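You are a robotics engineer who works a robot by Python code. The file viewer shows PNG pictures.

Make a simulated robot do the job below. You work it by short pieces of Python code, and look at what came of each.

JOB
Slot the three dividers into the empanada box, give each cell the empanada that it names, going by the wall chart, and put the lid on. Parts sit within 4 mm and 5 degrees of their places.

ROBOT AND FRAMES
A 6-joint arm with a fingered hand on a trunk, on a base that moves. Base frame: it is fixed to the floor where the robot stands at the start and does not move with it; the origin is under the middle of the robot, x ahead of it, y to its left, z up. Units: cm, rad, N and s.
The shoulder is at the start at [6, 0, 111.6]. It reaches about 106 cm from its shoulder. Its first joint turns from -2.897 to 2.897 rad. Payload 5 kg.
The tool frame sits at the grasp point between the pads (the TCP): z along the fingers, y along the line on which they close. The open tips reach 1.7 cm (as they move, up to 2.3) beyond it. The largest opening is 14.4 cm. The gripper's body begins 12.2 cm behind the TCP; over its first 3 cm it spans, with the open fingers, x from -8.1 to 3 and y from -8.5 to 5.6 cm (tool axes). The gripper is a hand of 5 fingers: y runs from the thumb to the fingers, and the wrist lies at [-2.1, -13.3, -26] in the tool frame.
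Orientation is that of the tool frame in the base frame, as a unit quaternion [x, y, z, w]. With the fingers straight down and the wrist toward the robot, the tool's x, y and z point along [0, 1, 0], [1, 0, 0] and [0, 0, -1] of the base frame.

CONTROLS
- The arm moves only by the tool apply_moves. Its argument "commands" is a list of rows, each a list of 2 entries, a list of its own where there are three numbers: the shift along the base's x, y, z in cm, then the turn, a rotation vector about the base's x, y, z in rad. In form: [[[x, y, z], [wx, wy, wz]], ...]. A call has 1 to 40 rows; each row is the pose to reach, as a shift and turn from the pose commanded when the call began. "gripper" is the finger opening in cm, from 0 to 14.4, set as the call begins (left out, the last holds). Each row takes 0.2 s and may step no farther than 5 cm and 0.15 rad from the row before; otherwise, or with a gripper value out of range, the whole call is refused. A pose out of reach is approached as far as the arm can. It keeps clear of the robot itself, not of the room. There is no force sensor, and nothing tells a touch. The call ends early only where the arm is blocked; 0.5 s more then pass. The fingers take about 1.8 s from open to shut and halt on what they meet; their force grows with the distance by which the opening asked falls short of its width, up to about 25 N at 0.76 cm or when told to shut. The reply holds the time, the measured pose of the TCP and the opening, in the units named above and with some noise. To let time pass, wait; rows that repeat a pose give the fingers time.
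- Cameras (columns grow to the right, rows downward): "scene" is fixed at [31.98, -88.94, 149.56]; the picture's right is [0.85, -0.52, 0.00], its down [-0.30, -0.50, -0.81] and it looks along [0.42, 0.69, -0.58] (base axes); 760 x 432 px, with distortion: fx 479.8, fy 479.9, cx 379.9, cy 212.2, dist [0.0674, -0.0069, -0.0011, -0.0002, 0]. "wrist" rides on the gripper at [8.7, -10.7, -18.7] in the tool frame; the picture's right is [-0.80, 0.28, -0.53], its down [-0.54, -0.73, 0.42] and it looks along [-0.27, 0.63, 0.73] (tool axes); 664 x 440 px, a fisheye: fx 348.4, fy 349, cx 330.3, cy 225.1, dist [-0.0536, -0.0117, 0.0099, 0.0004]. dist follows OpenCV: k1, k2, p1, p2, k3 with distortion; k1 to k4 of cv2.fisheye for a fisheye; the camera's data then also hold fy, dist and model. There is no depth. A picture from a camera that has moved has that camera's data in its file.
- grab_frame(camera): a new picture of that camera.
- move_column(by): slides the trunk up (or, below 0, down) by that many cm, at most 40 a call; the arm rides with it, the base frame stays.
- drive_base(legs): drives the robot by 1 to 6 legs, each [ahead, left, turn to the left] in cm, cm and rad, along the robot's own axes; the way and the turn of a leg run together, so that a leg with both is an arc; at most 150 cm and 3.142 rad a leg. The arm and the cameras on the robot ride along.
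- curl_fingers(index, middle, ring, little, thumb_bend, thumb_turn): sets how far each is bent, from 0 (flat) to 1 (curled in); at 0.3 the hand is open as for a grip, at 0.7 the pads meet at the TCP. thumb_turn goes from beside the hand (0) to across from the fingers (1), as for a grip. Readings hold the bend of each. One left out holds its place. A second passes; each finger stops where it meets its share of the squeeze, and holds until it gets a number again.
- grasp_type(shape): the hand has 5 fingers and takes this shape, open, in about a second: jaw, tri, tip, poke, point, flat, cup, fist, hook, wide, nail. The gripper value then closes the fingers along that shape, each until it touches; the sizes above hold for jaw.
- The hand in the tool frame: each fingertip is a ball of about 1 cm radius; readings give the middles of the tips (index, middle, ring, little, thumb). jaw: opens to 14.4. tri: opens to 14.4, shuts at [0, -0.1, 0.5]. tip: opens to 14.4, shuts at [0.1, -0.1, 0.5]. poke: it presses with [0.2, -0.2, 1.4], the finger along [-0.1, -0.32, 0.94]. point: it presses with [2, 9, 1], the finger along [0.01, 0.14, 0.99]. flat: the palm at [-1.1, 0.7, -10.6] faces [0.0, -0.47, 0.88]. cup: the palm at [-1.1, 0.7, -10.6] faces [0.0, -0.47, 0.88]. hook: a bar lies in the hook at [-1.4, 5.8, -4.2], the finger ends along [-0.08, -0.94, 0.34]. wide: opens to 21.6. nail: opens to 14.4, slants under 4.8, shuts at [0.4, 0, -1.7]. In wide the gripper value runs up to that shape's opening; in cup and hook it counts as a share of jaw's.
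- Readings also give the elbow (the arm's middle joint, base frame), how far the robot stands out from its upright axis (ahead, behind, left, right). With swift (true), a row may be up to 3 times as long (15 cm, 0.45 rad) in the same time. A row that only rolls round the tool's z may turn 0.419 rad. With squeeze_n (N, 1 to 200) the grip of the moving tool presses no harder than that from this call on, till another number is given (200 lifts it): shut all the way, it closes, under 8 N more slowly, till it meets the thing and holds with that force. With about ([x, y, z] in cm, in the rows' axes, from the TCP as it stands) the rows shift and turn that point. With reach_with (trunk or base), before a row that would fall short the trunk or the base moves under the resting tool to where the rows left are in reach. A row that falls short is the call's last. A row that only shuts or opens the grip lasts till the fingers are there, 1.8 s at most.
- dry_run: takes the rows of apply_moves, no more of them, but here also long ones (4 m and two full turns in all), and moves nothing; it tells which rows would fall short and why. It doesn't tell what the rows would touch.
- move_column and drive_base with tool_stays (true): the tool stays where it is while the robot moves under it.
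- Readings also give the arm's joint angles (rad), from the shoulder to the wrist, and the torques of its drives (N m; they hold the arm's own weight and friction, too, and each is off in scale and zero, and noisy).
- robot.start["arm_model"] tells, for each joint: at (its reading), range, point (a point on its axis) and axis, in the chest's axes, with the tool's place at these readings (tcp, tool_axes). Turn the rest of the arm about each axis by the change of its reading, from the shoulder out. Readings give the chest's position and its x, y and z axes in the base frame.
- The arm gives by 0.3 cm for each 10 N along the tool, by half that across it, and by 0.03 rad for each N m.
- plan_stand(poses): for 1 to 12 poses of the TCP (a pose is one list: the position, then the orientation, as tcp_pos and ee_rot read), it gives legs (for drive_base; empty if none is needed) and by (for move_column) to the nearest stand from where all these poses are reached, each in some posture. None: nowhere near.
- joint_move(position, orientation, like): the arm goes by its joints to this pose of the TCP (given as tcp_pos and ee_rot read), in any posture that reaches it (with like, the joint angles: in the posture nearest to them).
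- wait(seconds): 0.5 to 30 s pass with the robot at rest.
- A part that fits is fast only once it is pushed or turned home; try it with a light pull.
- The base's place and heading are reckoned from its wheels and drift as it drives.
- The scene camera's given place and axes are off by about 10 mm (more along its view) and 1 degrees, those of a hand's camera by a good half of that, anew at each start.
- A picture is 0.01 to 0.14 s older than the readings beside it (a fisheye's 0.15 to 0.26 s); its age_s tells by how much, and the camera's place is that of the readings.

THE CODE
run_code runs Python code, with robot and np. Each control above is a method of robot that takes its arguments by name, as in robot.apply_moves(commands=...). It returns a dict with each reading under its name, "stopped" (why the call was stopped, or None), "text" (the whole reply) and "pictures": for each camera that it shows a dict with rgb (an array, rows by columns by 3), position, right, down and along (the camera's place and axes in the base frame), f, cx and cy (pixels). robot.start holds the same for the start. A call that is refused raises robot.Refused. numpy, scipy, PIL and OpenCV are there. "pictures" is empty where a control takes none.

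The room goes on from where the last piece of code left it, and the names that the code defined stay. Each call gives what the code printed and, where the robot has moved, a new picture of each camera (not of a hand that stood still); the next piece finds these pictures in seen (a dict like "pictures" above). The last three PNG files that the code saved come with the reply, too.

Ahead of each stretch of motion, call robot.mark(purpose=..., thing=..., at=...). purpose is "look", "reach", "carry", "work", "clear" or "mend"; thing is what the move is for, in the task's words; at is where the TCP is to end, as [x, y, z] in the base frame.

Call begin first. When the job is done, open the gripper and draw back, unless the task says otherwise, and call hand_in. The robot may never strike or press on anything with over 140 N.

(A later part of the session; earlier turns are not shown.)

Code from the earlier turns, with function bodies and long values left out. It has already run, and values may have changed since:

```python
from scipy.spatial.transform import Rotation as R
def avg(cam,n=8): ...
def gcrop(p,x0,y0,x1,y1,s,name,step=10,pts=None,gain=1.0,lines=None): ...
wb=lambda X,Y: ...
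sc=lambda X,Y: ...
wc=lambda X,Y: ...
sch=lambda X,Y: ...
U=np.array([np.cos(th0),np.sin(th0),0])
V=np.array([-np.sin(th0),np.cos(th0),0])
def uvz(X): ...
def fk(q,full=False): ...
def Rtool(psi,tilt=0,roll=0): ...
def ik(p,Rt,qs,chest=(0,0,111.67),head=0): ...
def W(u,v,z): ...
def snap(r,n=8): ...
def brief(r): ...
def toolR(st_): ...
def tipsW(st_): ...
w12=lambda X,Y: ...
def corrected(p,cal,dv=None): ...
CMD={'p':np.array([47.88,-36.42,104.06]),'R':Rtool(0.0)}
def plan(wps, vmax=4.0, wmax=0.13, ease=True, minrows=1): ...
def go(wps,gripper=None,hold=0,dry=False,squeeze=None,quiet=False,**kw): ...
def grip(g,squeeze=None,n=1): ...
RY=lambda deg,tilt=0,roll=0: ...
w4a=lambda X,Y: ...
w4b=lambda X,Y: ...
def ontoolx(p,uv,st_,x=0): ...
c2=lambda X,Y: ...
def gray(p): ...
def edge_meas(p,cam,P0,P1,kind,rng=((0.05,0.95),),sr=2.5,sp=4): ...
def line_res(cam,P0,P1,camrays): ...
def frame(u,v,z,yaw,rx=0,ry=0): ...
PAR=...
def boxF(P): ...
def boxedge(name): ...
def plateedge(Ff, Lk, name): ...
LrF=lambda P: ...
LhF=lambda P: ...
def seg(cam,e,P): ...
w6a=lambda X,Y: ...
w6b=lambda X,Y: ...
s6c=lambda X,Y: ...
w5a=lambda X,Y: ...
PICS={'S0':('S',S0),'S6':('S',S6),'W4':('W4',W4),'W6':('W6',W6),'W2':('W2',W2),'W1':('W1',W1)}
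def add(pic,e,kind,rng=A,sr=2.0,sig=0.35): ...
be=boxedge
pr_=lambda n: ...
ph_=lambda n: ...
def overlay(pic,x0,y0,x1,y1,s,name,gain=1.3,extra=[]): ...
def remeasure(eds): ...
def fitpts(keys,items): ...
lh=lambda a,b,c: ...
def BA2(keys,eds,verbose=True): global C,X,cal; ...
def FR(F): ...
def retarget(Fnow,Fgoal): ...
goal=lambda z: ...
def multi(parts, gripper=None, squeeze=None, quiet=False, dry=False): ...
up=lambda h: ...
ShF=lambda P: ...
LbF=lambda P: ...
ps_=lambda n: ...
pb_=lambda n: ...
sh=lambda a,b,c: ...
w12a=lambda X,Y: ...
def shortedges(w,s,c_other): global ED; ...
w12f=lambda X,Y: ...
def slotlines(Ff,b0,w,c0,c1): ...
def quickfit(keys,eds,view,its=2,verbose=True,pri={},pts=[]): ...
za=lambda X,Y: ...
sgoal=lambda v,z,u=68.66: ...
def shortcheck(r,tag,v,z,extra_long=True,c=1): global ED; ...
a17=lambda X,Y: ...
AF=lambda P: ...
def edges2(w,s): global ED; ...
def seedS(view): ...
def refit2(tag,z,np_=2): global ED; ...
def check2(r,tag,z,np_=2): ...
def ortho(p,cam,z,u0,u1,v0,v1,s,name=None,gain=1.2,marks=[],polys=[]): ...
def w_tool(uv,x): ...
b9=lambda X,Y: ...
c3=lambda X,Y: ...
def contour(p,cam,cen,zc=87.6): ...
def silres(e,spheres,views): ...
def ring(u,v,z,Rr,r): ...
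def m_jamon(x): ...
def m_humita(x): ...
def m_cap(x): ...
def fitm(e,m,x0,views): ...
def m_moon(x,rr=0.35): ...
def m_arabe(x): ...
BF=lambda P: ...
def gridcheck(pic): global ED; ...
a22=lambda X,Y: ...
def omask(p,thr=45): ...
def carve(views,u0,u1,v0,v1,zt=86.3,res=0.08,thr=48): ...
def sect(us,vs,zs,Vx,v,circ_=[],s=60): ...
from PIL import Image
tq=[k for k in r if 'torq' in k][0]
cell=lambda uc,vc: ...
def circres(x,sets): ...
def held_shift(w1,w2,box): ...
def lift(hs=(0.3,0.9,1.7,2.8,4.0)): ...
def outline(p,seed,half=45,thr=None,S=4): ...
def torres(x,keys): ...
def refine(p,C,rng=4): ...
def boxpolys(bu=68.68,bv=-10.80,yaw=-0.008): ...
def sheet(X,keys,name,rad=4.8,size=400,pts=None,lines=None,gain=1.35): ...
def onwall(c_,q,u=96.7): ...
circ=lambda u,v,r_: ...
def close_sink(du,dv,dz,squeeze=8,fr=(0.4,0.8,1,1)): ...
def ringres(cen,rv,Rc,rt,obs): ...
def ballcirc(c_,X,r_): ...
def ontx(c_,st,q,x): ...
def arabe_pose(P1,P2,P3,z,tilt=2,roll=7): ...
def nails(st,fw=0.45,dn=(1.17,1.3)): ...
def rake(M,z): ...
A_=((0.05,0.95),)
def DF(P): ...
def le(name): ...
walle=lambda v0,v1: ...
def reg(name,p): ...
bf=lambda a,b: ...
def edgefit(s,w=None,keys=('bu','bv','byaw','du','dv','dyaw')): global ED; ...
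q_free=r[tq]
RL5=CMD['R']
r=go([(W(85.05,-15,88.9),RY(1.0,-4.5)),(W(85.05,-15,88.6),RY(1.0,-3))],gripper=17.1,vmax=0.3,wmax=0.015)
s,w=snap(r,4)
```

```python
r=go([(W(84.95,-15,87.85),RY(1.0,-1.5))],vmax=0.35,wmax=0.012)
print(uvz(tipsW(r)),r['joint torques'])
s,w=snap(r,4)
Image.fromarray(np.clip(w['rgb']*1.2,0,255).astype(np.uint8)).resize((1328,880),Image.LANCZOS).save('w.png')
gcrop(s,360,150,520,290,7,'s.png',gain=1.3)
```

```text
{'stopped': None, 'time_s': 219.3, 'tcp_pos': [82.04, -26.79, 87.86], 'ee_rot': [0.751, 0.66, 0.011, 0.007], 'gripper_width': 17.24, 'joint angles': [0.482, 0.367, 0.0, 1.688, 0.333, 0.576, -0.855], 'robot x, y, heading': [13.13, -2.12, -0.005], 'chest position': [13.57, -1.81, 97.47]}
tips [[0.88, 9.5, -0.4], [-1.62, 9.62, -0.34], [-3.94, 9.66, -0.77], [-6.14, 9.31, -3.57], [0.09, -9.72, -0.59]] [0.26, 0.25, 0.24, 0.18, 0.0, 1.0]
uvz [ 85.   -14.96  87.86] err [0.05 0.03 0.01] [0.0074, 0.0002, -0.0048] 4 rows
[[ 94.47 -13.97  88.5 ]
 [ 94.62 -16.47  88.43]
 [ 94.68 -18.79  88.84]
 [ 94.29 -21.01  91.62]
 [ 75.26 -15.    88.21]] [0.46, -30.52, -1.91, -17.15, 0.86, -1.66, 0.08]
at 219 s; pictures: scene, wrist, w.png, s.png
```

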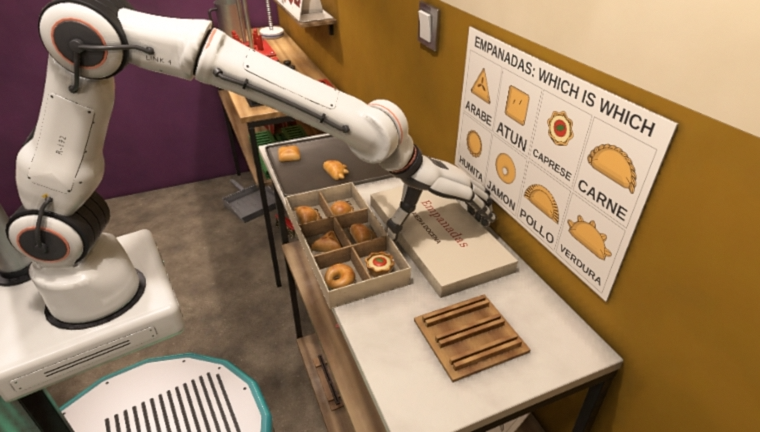

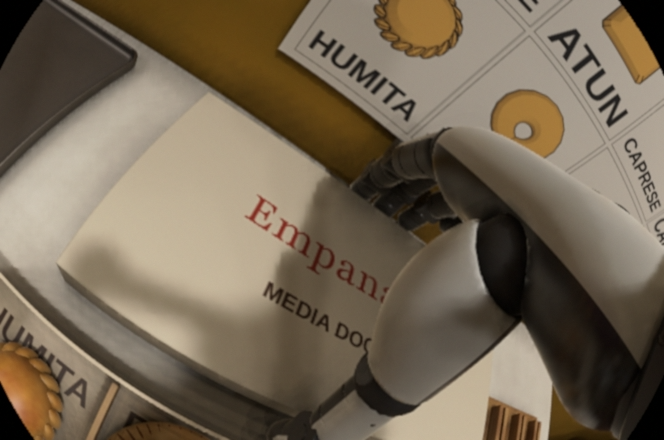

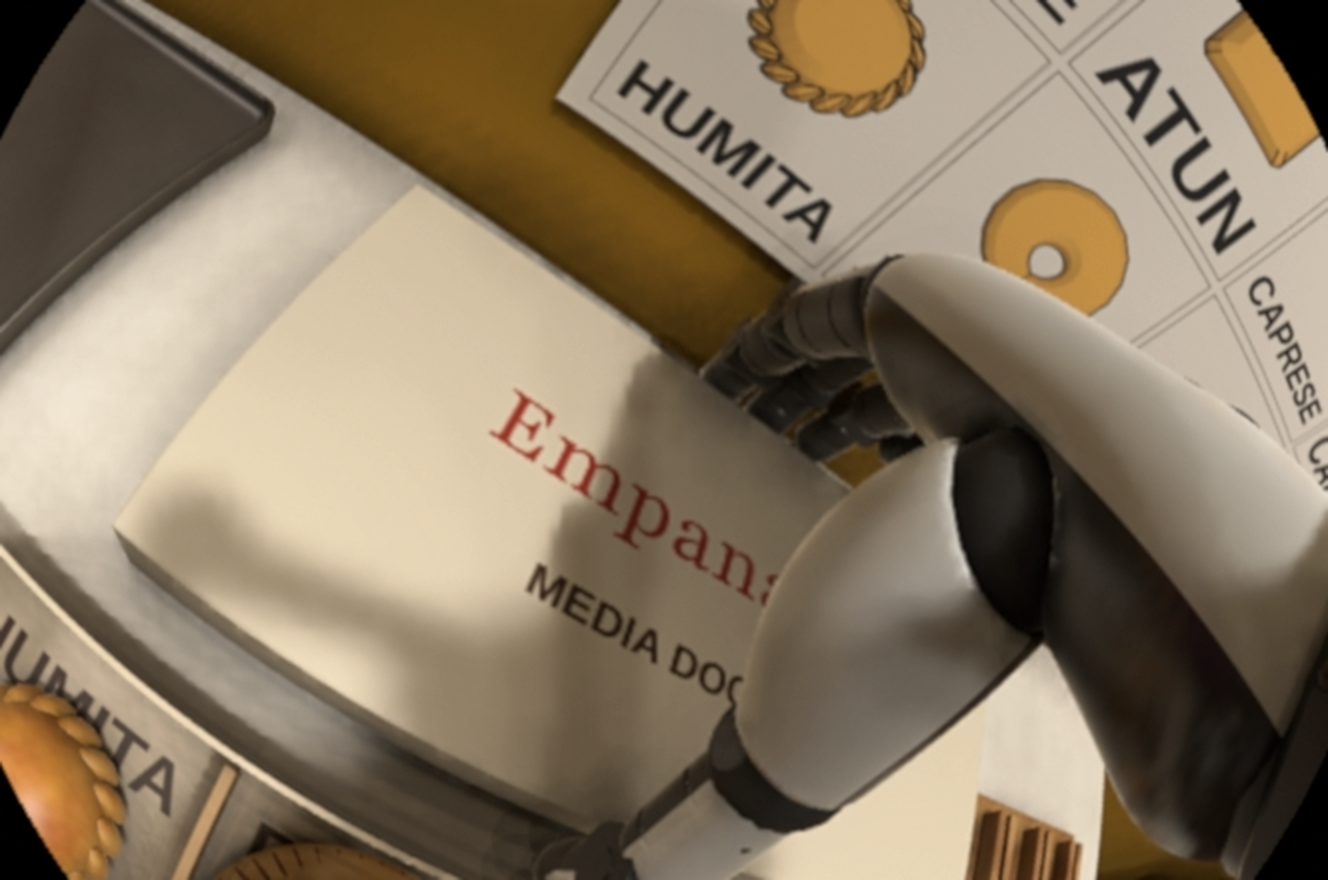

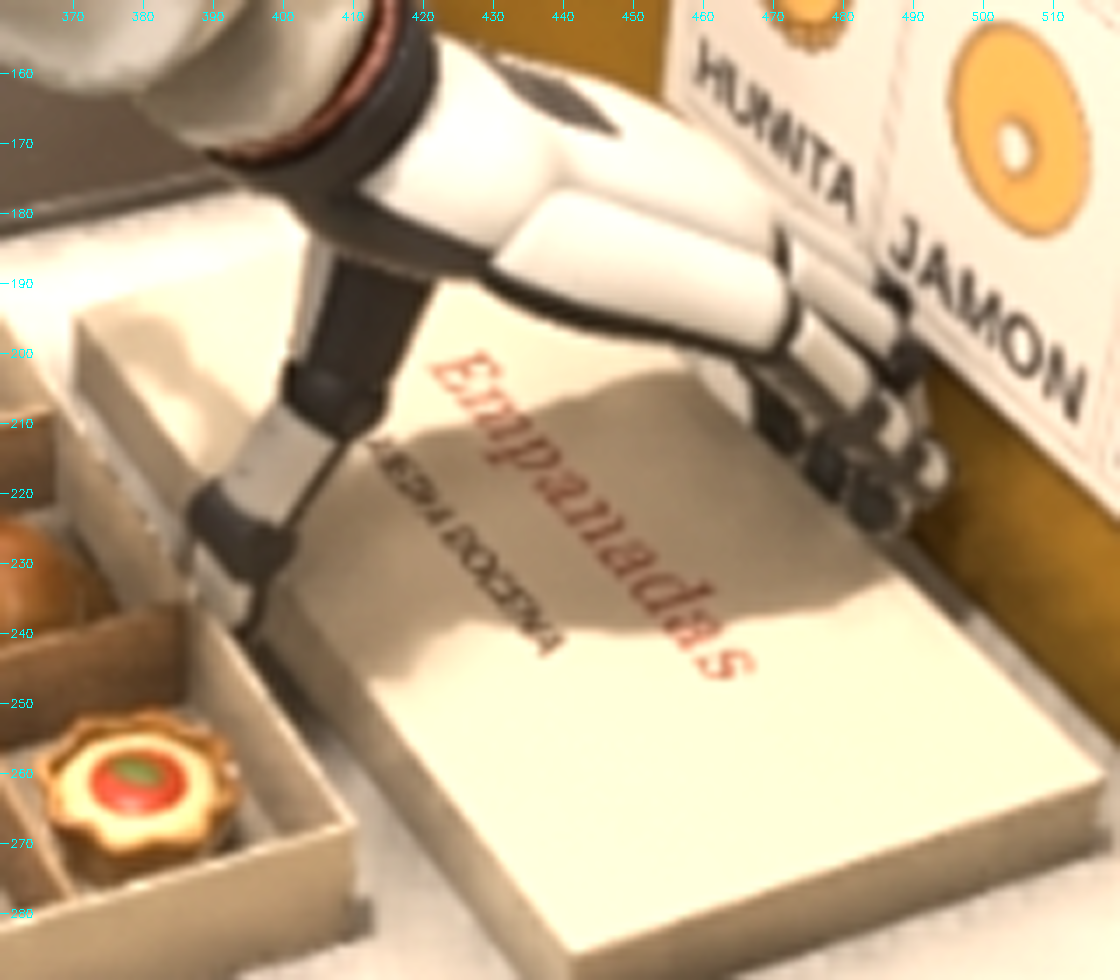

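```python
r=go([(W(85.0,-15,87.7),RY(1.0,-1.3))],gripper=14.0,squeeze=15,hold=3)
print(uvz(tipsW(r)),r['joint torques'])
s,w=snap(r,4)
Image.fromarray(np.clip(w['rgb']*1.2,0,255).astype(np.uint8)).resize((1328,880),Image.LANCZOS).save('w.png')
gcrop(s,360,150,520,290,7,'s.png',gain=1.3)
```

```text
{'stopped': None, 'time_s': 220.6, 'tcp_pos': [82.12, -26.89, 87.78], 'ee_rot': [0.751, 0.661, 0.008, 0.009], 'gripper_width': 16.12, 'joint angles': [0.478, 0.368, 0.0, 1.686, 0.321, 0.571, -0.845], 'robot x, y, heading': [13.12, -2.12, -0.005], 'chest position': [13.56, -1.81, 97.47]}
tips [[0.85, 9.16, -0.1], [-1.67, 9.03, 0.18], [-3.91, 8.99, -0.34], [-6.12, 8.2, -2.75], [0.23, -8.67, -0.16]] [0.27, 0.27, 0.27, 0.29, 0.38, 0.97]
uvz [ 85.09 -15.05  87.78] err [ 0.08 -0.06  0.08] [-0.0001, -0.0014, -0.0034] 4 rows
[[ 94.23 -14.07  88.1 ]
 [ 94.14 -16.59  87.82]
 [ 94.12 -18.83  88.34]
 [ 93.31 -21.06  90.73]
 [ 76.42 -14.94  87.73]] [0.74, -29.29, -1.72, -15.95, 0.48, -1.39, 0.04]
at 221 s; pictures: scene, wrist, w.png, s.png
```

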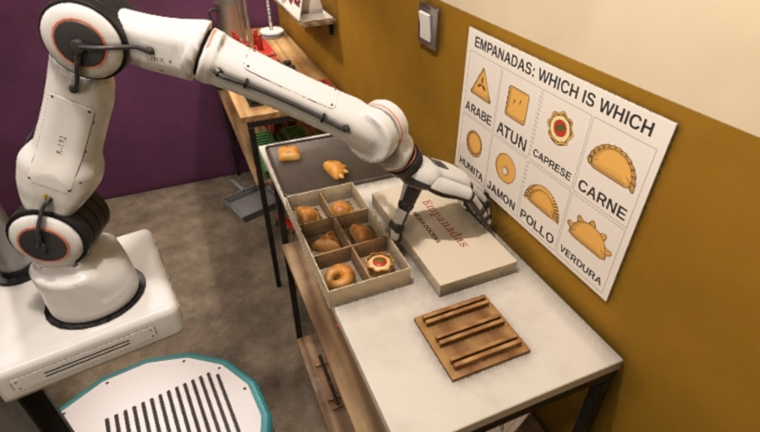

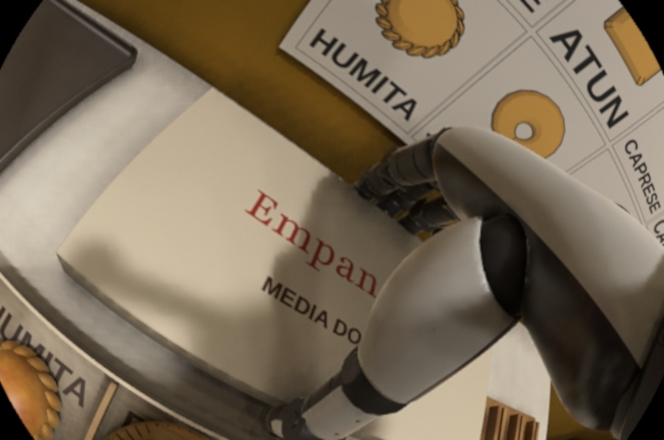

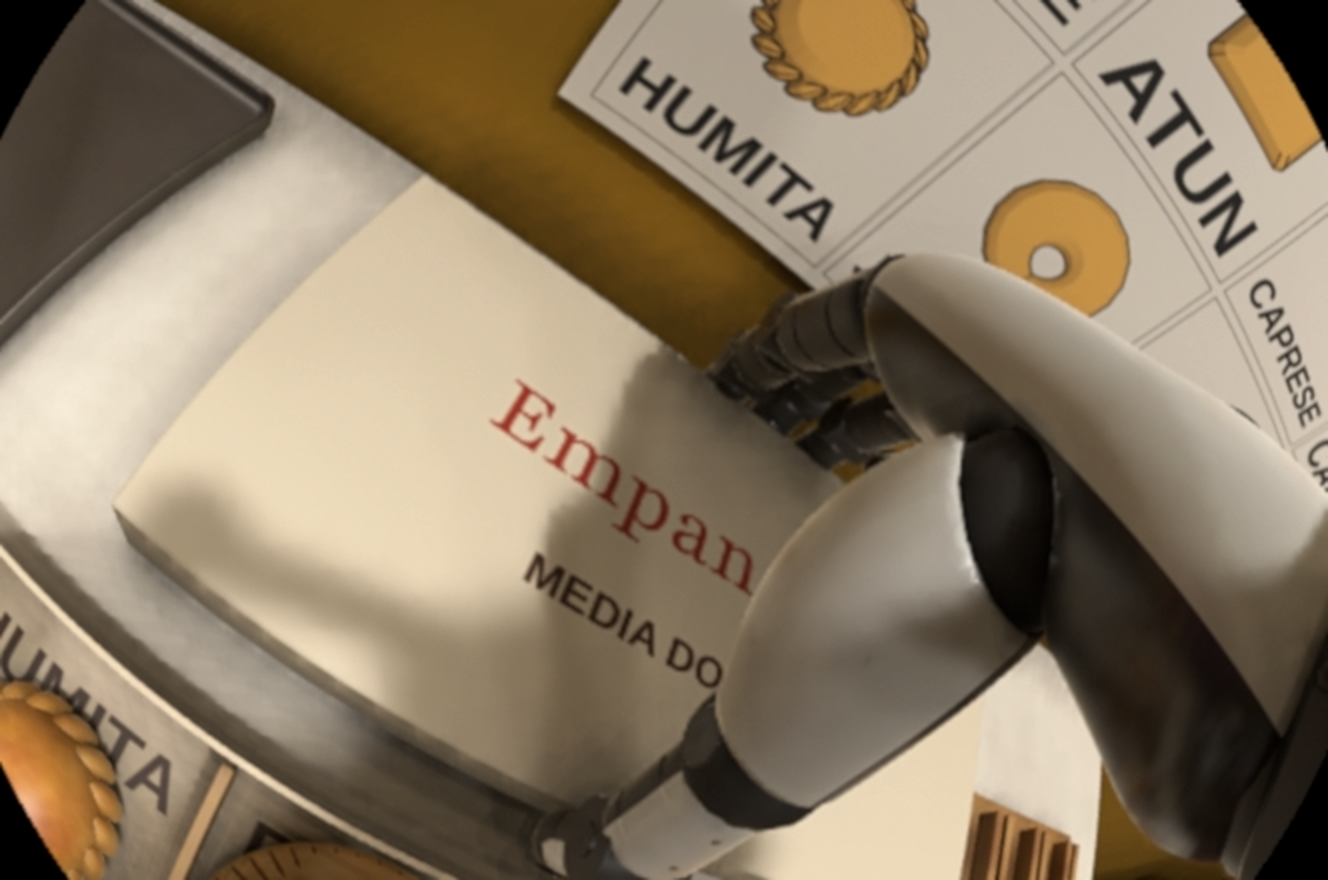

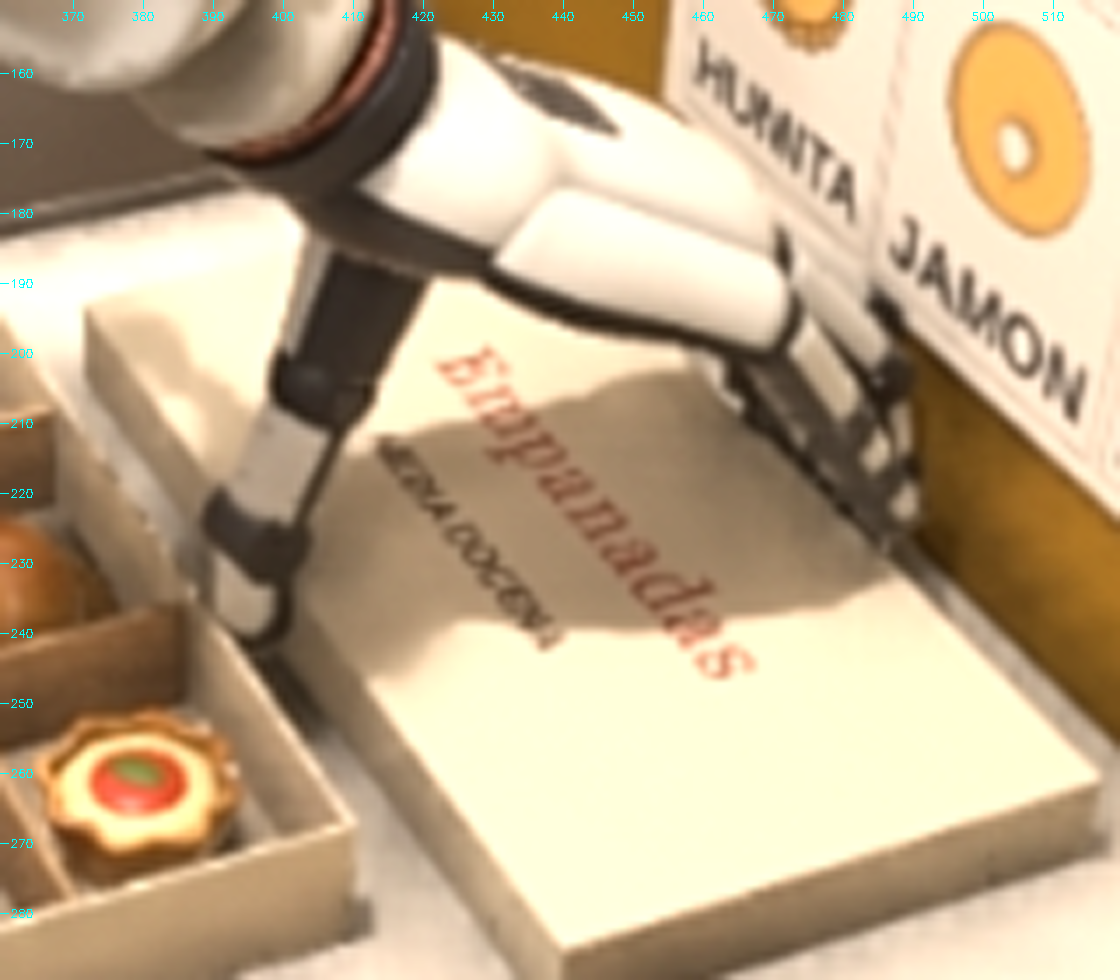

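```python
PAR['dyaw']=0.0;PAR['du']=85.25
edgefit(s)
overlay('cur',280,150,540,320,4,'s.png')
wg0,sg0=w,s;Pg0=dict(PAR)
robot.mark(purpose='carry',thing='lid',at=W(66.0,-10.3,89.2).tolist())
r=go([(W(84.9,-15,88.6),RY(1.0,-1.3)),(W(84.5,-15,91.2),RY(1.0,-1.3))],vmax=0.8)
print(uvz(tipsW(r)),r['joint torques'])
s,w=snap(r,4)
Image.fromarray(np.clip(w['rgb']*1.2,0,255).astype(np.uint8)).resize((1328,880),Image.LANCZOS).save('w.png')
gcrop(s,280,120,540,320,4,'s2.png',gain=1.3)
```

```text
{'bu': 66.193, 'bv': -10.813, 'byaw': -0.008, 'du': 85.285, 'dv': -15.374, 'dyaw': 0.0} [19, 23, 18, 21, 13, 9, 18, 18] 26.3
{'stopped': None, 'time_s': 222.1, 'tcp_pos': [81.53, -26.77, 91.35], 'ee_rot': [0.75, 0.661, 0.006, 0.009], 'gripper_width': 16.09, 'joint angles': [0.482, 0.323, 0.0, 1.66, 0.246, 0.648, -0.805], 'robot x, y, heading': [13.13, -2.12, -0.005], 'chest position': [13.56, -1.81, 97.47]}
tips [[0.88, 9.09, -0.15], [-1.67, 9.03, 0.18], [-3.91, 8.99, -0.34], [-6.07, 8.13, -2.73], [-0.03, -8.85, -0.11]] [0.27, 0.27, 0.27, 0.29, 0.38, 0.97]
uvz [ 84.49 -15.02  91.35] err [-0.01 -0.01  0.15] [-0.0027, 0.0016, -0.0021] 6 rows
[[ 93.56 -13.99  91.69]
 [ 93.54 -16.55  91.37]
 [ 93.53 -18.79  91.89]
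 [ 92.65 -20.95  94.27]
 [ 75.64 -15.18  91.27]] [0.92, -29.96, -1.33, -16.98, 1.0, -1.63, 0.01]
at 222 s; pictures: scene, wrist, s.png, w.png, s2.png
```

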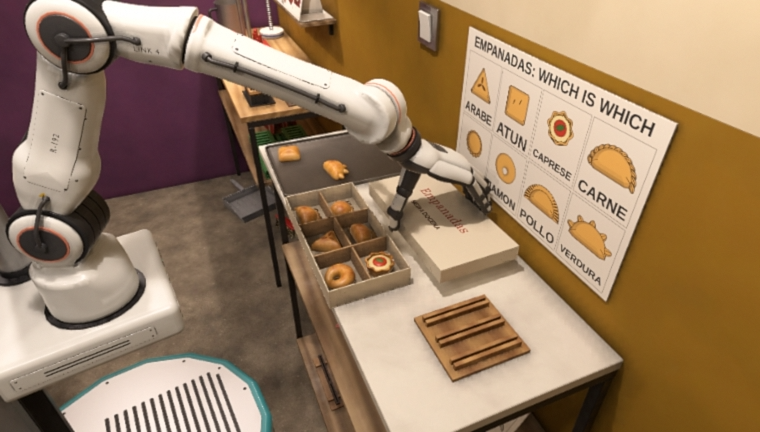

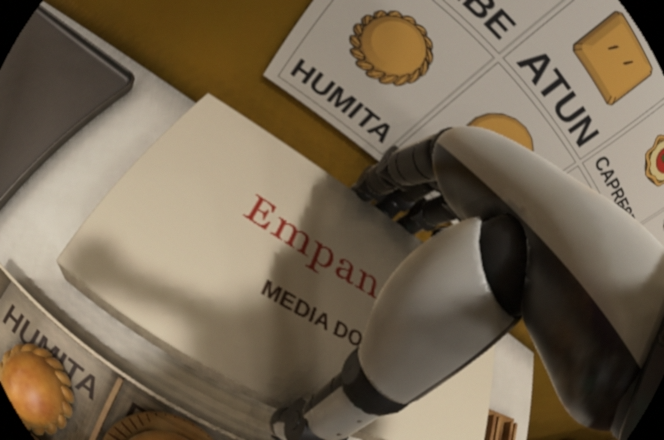

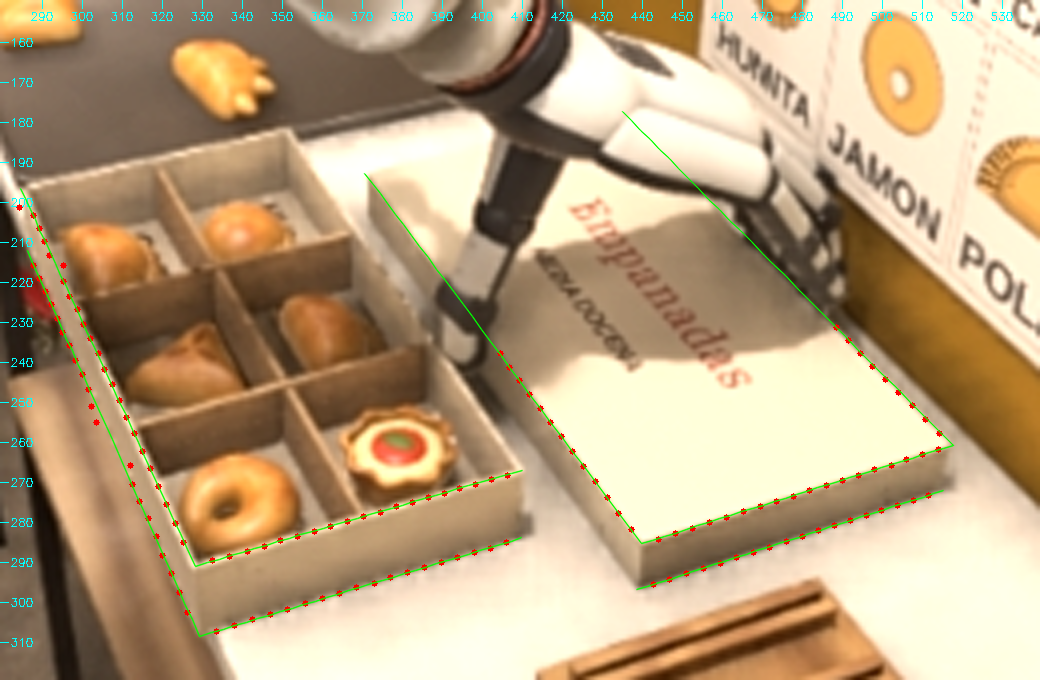

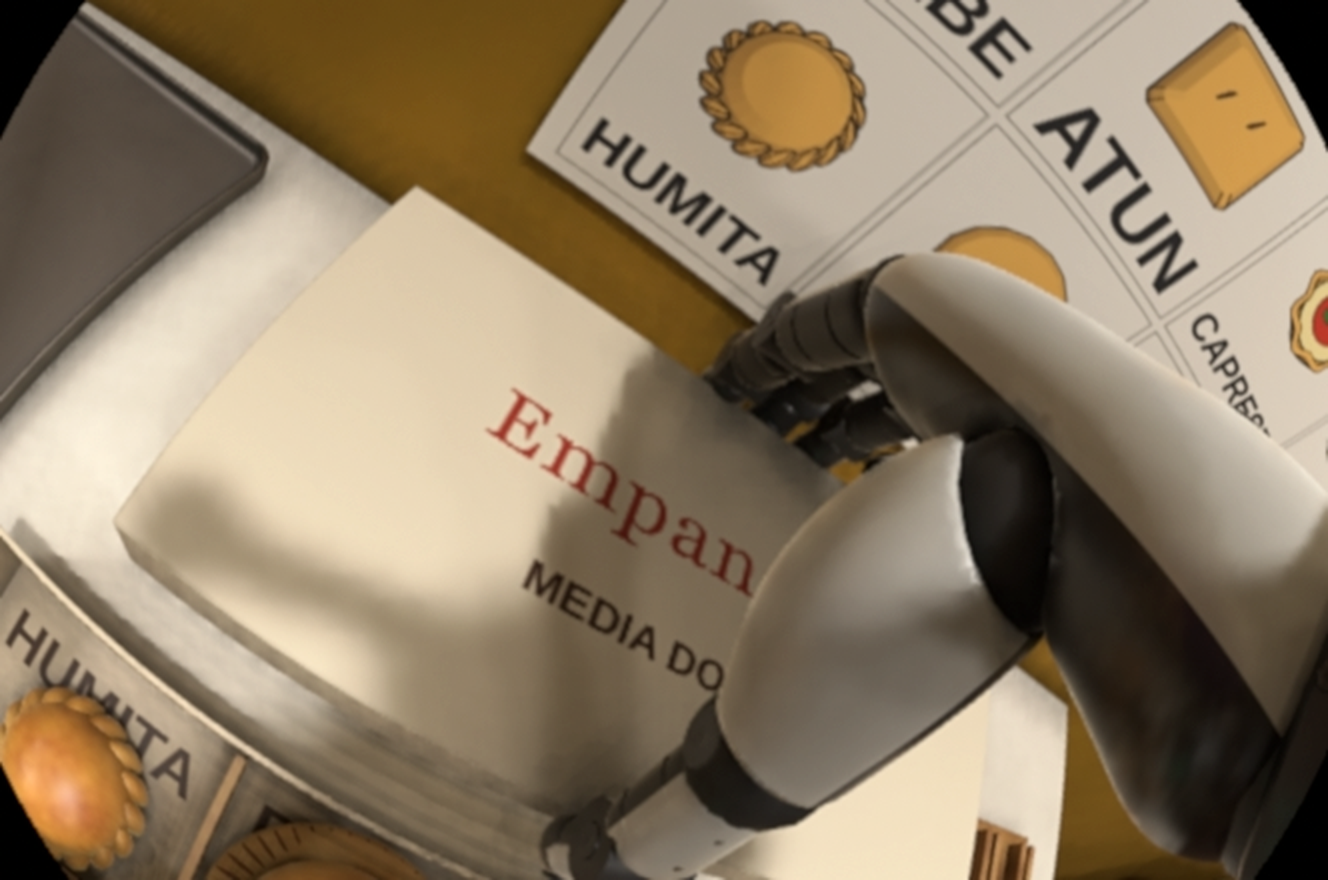

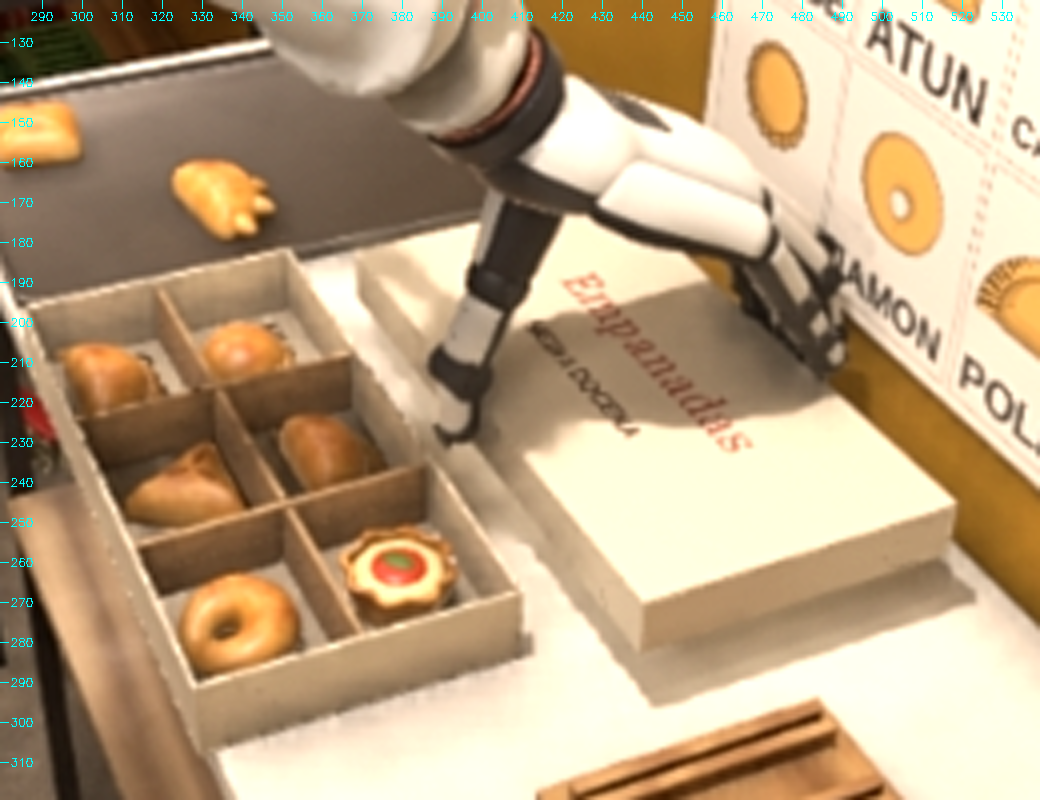

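```python
w1,s1=w,s
def lid_edges(wn,sn,sr=3.0,Ntop=True):
    add(wn,le('L_top'),'step',((0.04,0.96),),sr)
    add(wn,le('F_top'),'step',((0.02,0.38),),sr)
    if Ntop: add(wn,le('N_top'),'step',((0.02,0.34),),sr)
    add(wn,le('R_top'),'step',((0.03,0.4),),sr)
    add(sn,le('N_top'),'step',((0.6,0.97),),2.5);add(sn,le('F_top'),'step',((0.72,0.97),),2.5);add(sn,le('R_top'),'step',A_,2.5);add(sn,le('R_bot'),'step',A_,2.5)
ED=[];reg('g0',wg0);PICS['sg0']=('S',sg0)
lid_edges('g0','sg0',4)
add('sg0',le('L_top'),'step',((0.03,0.3),),2.5)
add('g0',le('N_bot'),'step',((0.02,0.3),),3)
add('g0',be('F_rim'),'bright',((0.15,0.5),),4)
quickfit(('du','dv','dyaw','da','db','dz','dh'),ED,'g0',its=3,pri={'dz':(88.85,0.1),'dh':(2.85,0.1)})
overlay('g0',0,60,560,440,2,'w.png');overlay('sg0',350,160,540,310,6,'s.png')
```

```text
cost 26.5 dv [ 0.04  0.02 -0.09] [0.0012, 0.0039, 0.0077]
du=85.265±0.039; dv=-15.373±0.071; dyaw=0.004±0.002; da=8.167±0.027; db=15.870±0.032; dz=88.844±0.061; dh=2.855±0.050
[('g0', 52, -0.04), ('g0', 37, -0.07), ('g0', 50, -0.01), ('g0', 11, -0.06), ('sg0', 12, 0.14), ('sg0', 8, 0.12), ('sg0', 18, 0.04), ('sg0', 18, 0.03), ('sg0', 4, -0.23), ('g0', 35, -0.01), ('g0', 58, -0.39)]
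[]
at 222 s; pictures: w.png, s.png
```

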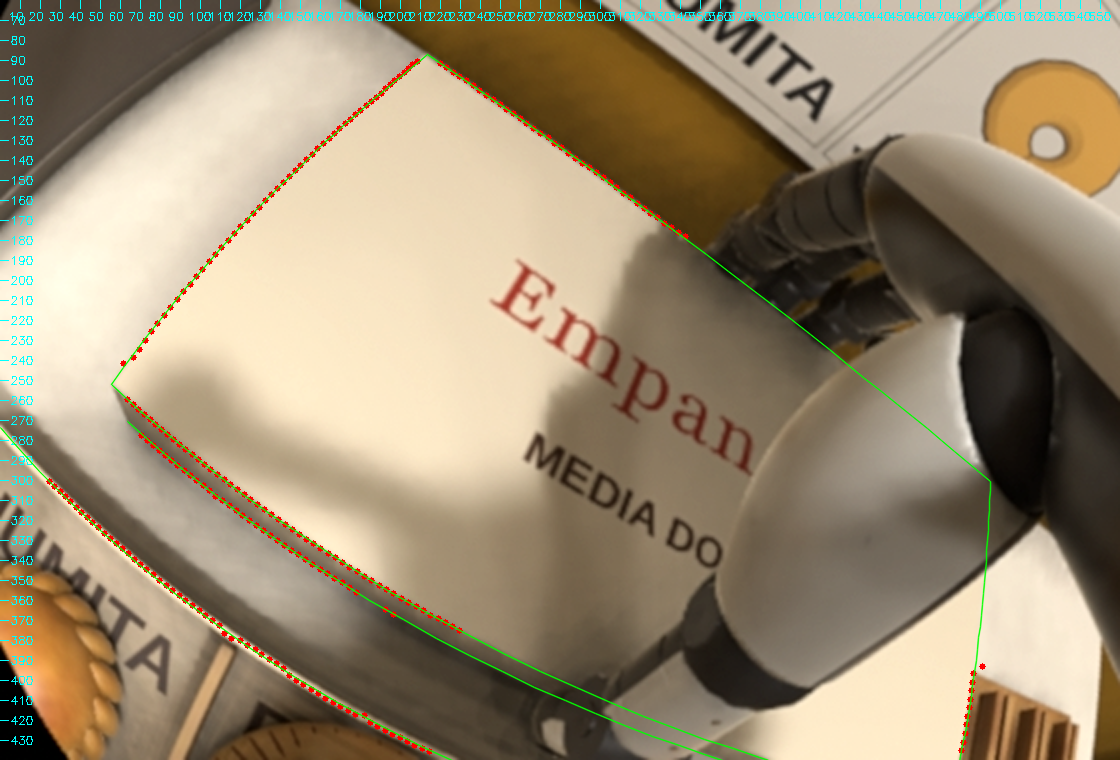

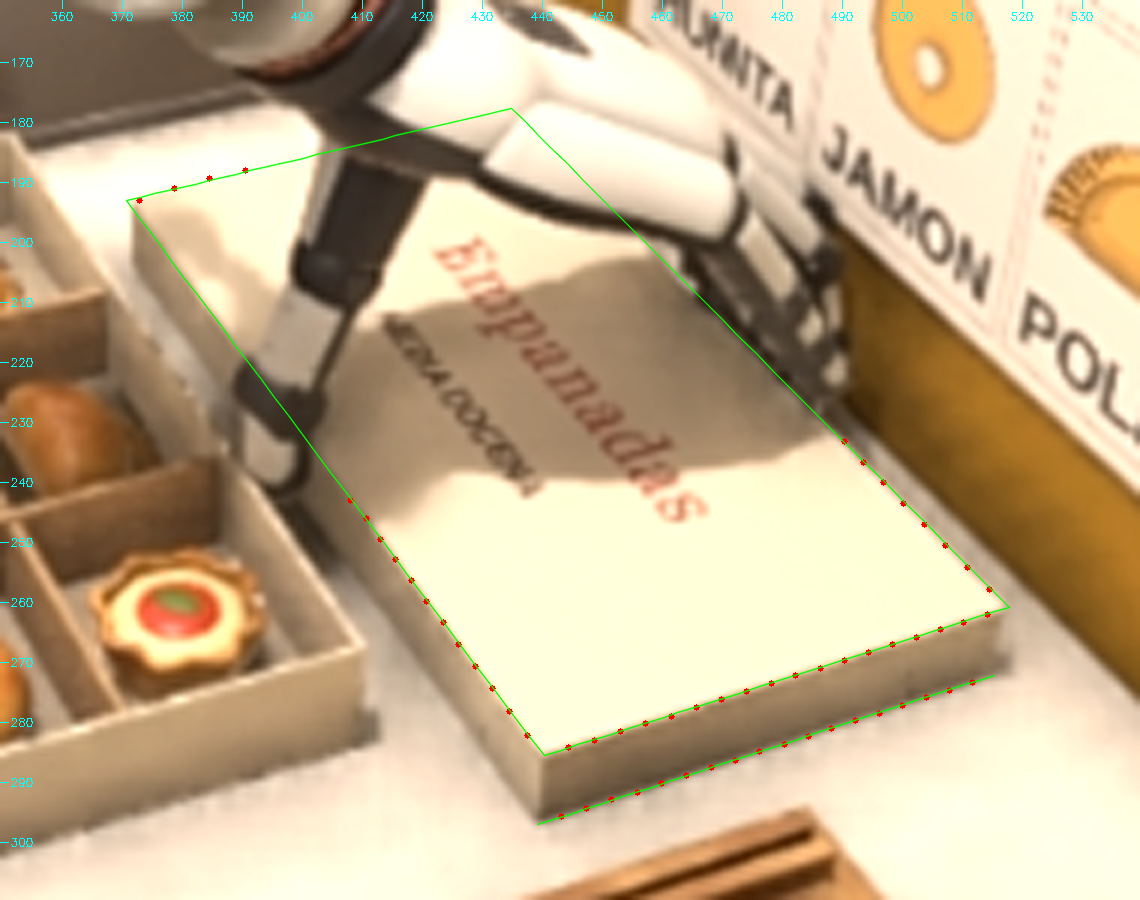

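```python
Pg0=dict(PAR)
def setlid(o,Rm):
    B=np.c_[U,V,[0,0,1]];e=R.from_matrix(B.T@Rm).as_euler('ZYX');q=uvz(o)[0]
    PAR.update(du=q[0],dv=q[1],dz=q[2],dyaw=e[0],dry=e[1],drx=e[2])
def lid_in_tool(P,st):
    o,Rm=FR(DF(P));T=toolR(st);return T.T@(o-np.array(st['tcp_pos'])),T.T@Rm
def predict(lt,st):
    T=toolR(st);setlid(np.array(st['tcp_pos'])+T@lt[0],T@lt[1])
LT=lid_in_tool(PAR,wg0['state']);predict(LT,w1['state'])
PAR['du']-=0.12;PAR['dyaw']+=0.015
KL=('du','dv','dz','dyaw','drx','dry')
print({k:round(float(PAR[k]),3) for k in KL})
ED=[];reg('g1',w1);PICS['sg1']=('S',s1)
lid_edges('g1','sg1',5)
add('g1',le('N_bot'),'step',((0.02,0.2),),3)
add('g1',be('F_rim'),'bright',((0.1,0.5),),4)
quickfit(KL,ED,'g1',its=4)
overlay('g1',0,60,560,440,2,'w.png');overlay('sg1',350,150,540,300,6,'s.png')
LT1=lid_in_tool(PAR,w1['state']);print(LT[0],LT1[0],R.from_matrix(LT1[1]@LT[1].T).as_rotvec())
```

```text
{'du': 84.547, 'dv': -15.334, 'dz': 92.415, 'dyaw': 0.02, 'drx': -0.003, 'dry': 0.003}
cost 26.1 dv [ 0.02  0.04 -0.01] [0.0003, -0.001, 0.004]
du=84.781±0.027; dv=-15.442±0.068; dz=92.231±0.063; dyaw=0.014±0.002; drx=-0.025±0.003; dry=0.002±0.003
[('g1', 52, 0.33), ('g1', 37, -0.07), ('g1', 48, -0.02), ('g1', 11, 0.18), ('sg1', 12, 0.05), ('sg1', 8, 0.02), ('sg1', 18, -0.11), ('sg1', 18, 0.04), ('g1', 24, -0.03), ('g1', 56, -0.13)]
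[]
[-0.32  0.2  -1.06] [-0.43  0.3  -0.87] [-0.   -0.02 -0.01]
at 222 s; pictures: w.png, s.png
```

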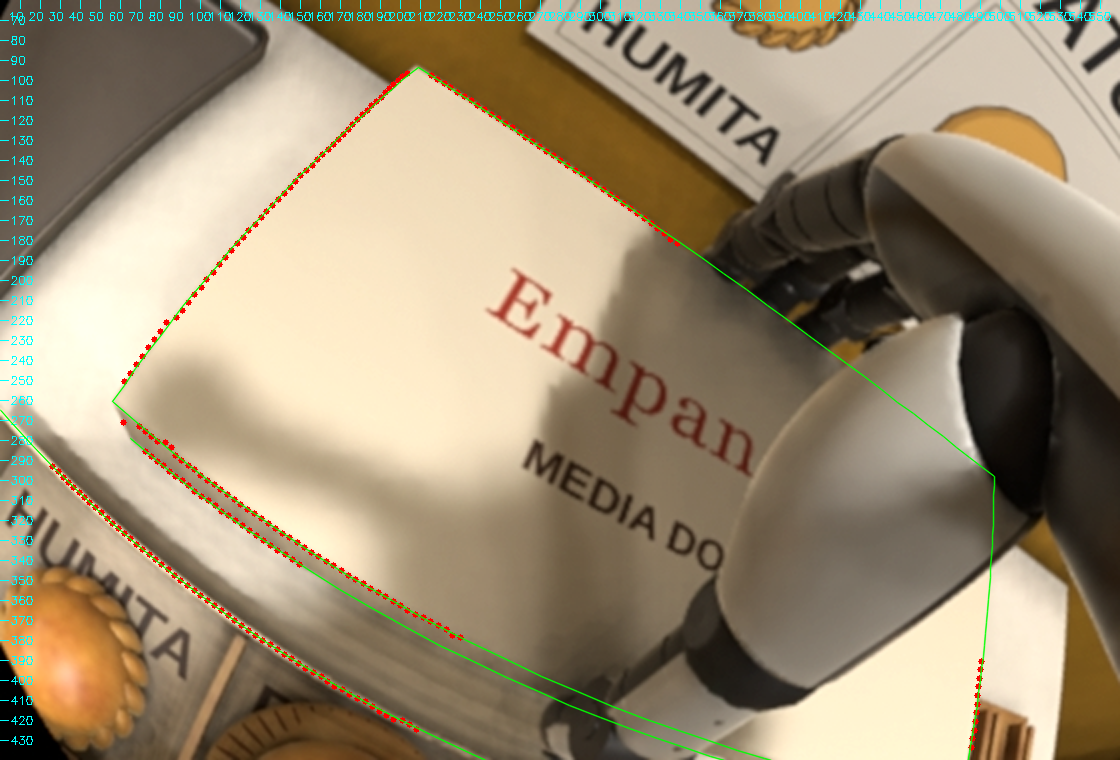

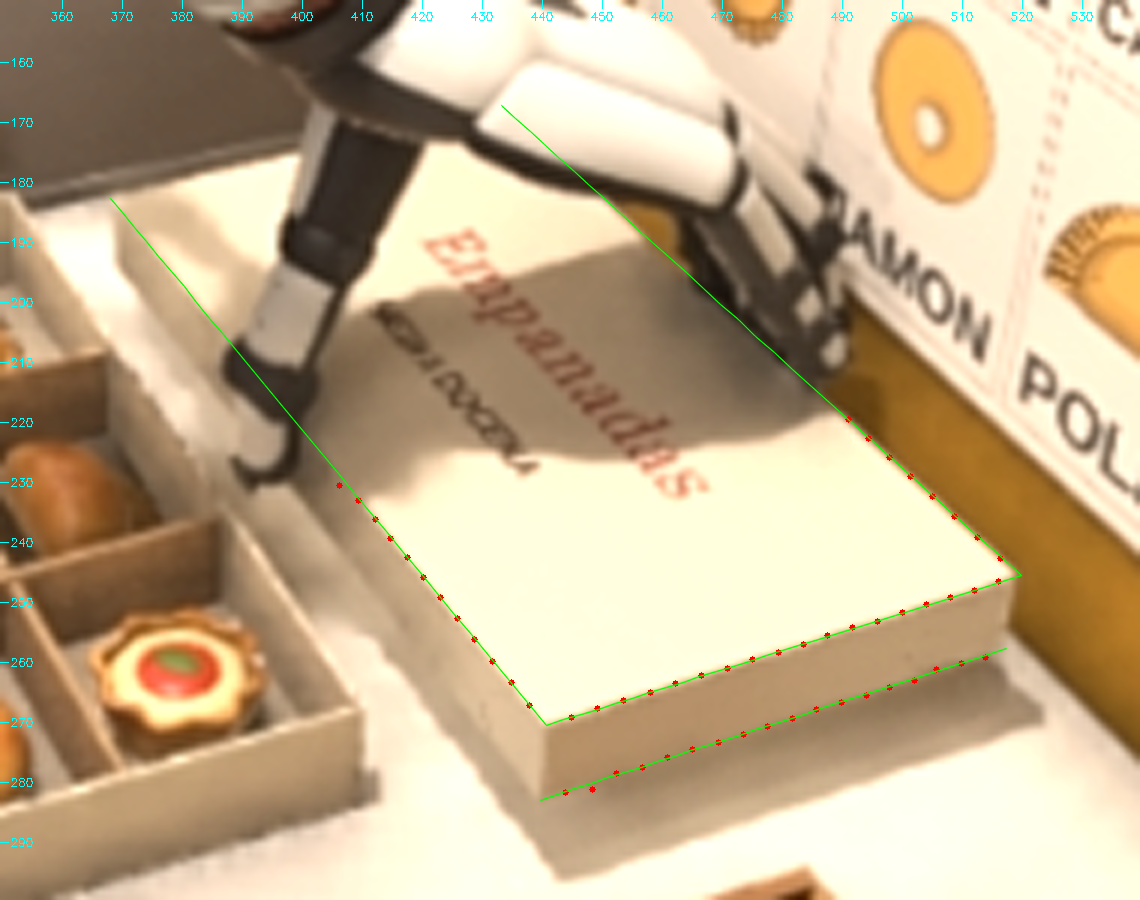

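```python
pg,Rg=retarget(DF(PAR),frame(PAR['bu'],PAR['bv'],93.9,PAR['byaw']))
print(uvz(pg),R.from_matrix(Rg@CMD['R'].T).as_rotvec())
q=uvz(pg)[0]
Rh=R.from_rotvec(0.4*R.from_matrix(Rg@CMD['R'].T).as_rotvec()).as_matrix()@CMD['R']
r=multi([([(W(83.6,-14.8,93.6),Rh),(W(78,-13.3,94.4),Rg),(W(q[0]+2.5,q[1]-0.6,94.0),Rg),(pg,Rg)],dict(vmax=2.0))])
print(uvz(tipsW(r)),r['joint torques'])
s2,w2=snap(r,8)
Image.fromarray(np.clip(w2['rgb']*1.2,0,255).astype(np.uint8)).resize((1328,880),Image.LANCZOS).save('w.png')
gcrop(s2,260,140,460,330,5,'s2.png',gain=1.3)
```

```text
[[ 65.92 -10.34  92.88]] [ 0.02 -0.01 -0.02]
{'stopped': None, 'time_s': 225.5, 'tcp_pos': [63.79, -19.45, 92.94], 'ee_rot': [0.756, 0.654, 0.015, 0.001], 'gripper_width': 15.96, 'joint angles': [0.543, -0.208, 0.0, 2.229, 0.344, 0.644, -0.915], 'robot x, y, heading': [13.13, -2.12, -0.005], 'chest position': [13.62, -1.95, 97.59]}
tips [[0.88, 9.15, -0.04], [-1.42, 8.96, 0.12], [-3.91, 8.99, -0.34], [-6.07, 8.13, -2.73], [-0.01, -8.87, -0.09]] [0.27, 0.27, 0.27, 0.29, 0.38, 0.97]
uvz [ 65.89 -10.27  92.94] err [-0.02  0.07  0.06] [-0.0035, 0.0044, 0.0016] 13 rows
[[ 75.04  -9.42  93.19]
 [ 74.85 -11.71  92.98]
 [ 74.86 -14.21  93.39]
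 [ 73.95 -16.42  95.71]
 [ 57.02 -10.25  92.84]] [0.61, -15.82, -1.54, -17.43, 1.0, -1.41, 0.05]
at 226 s; pictures: scene, wrist, w.png, s2.png
```

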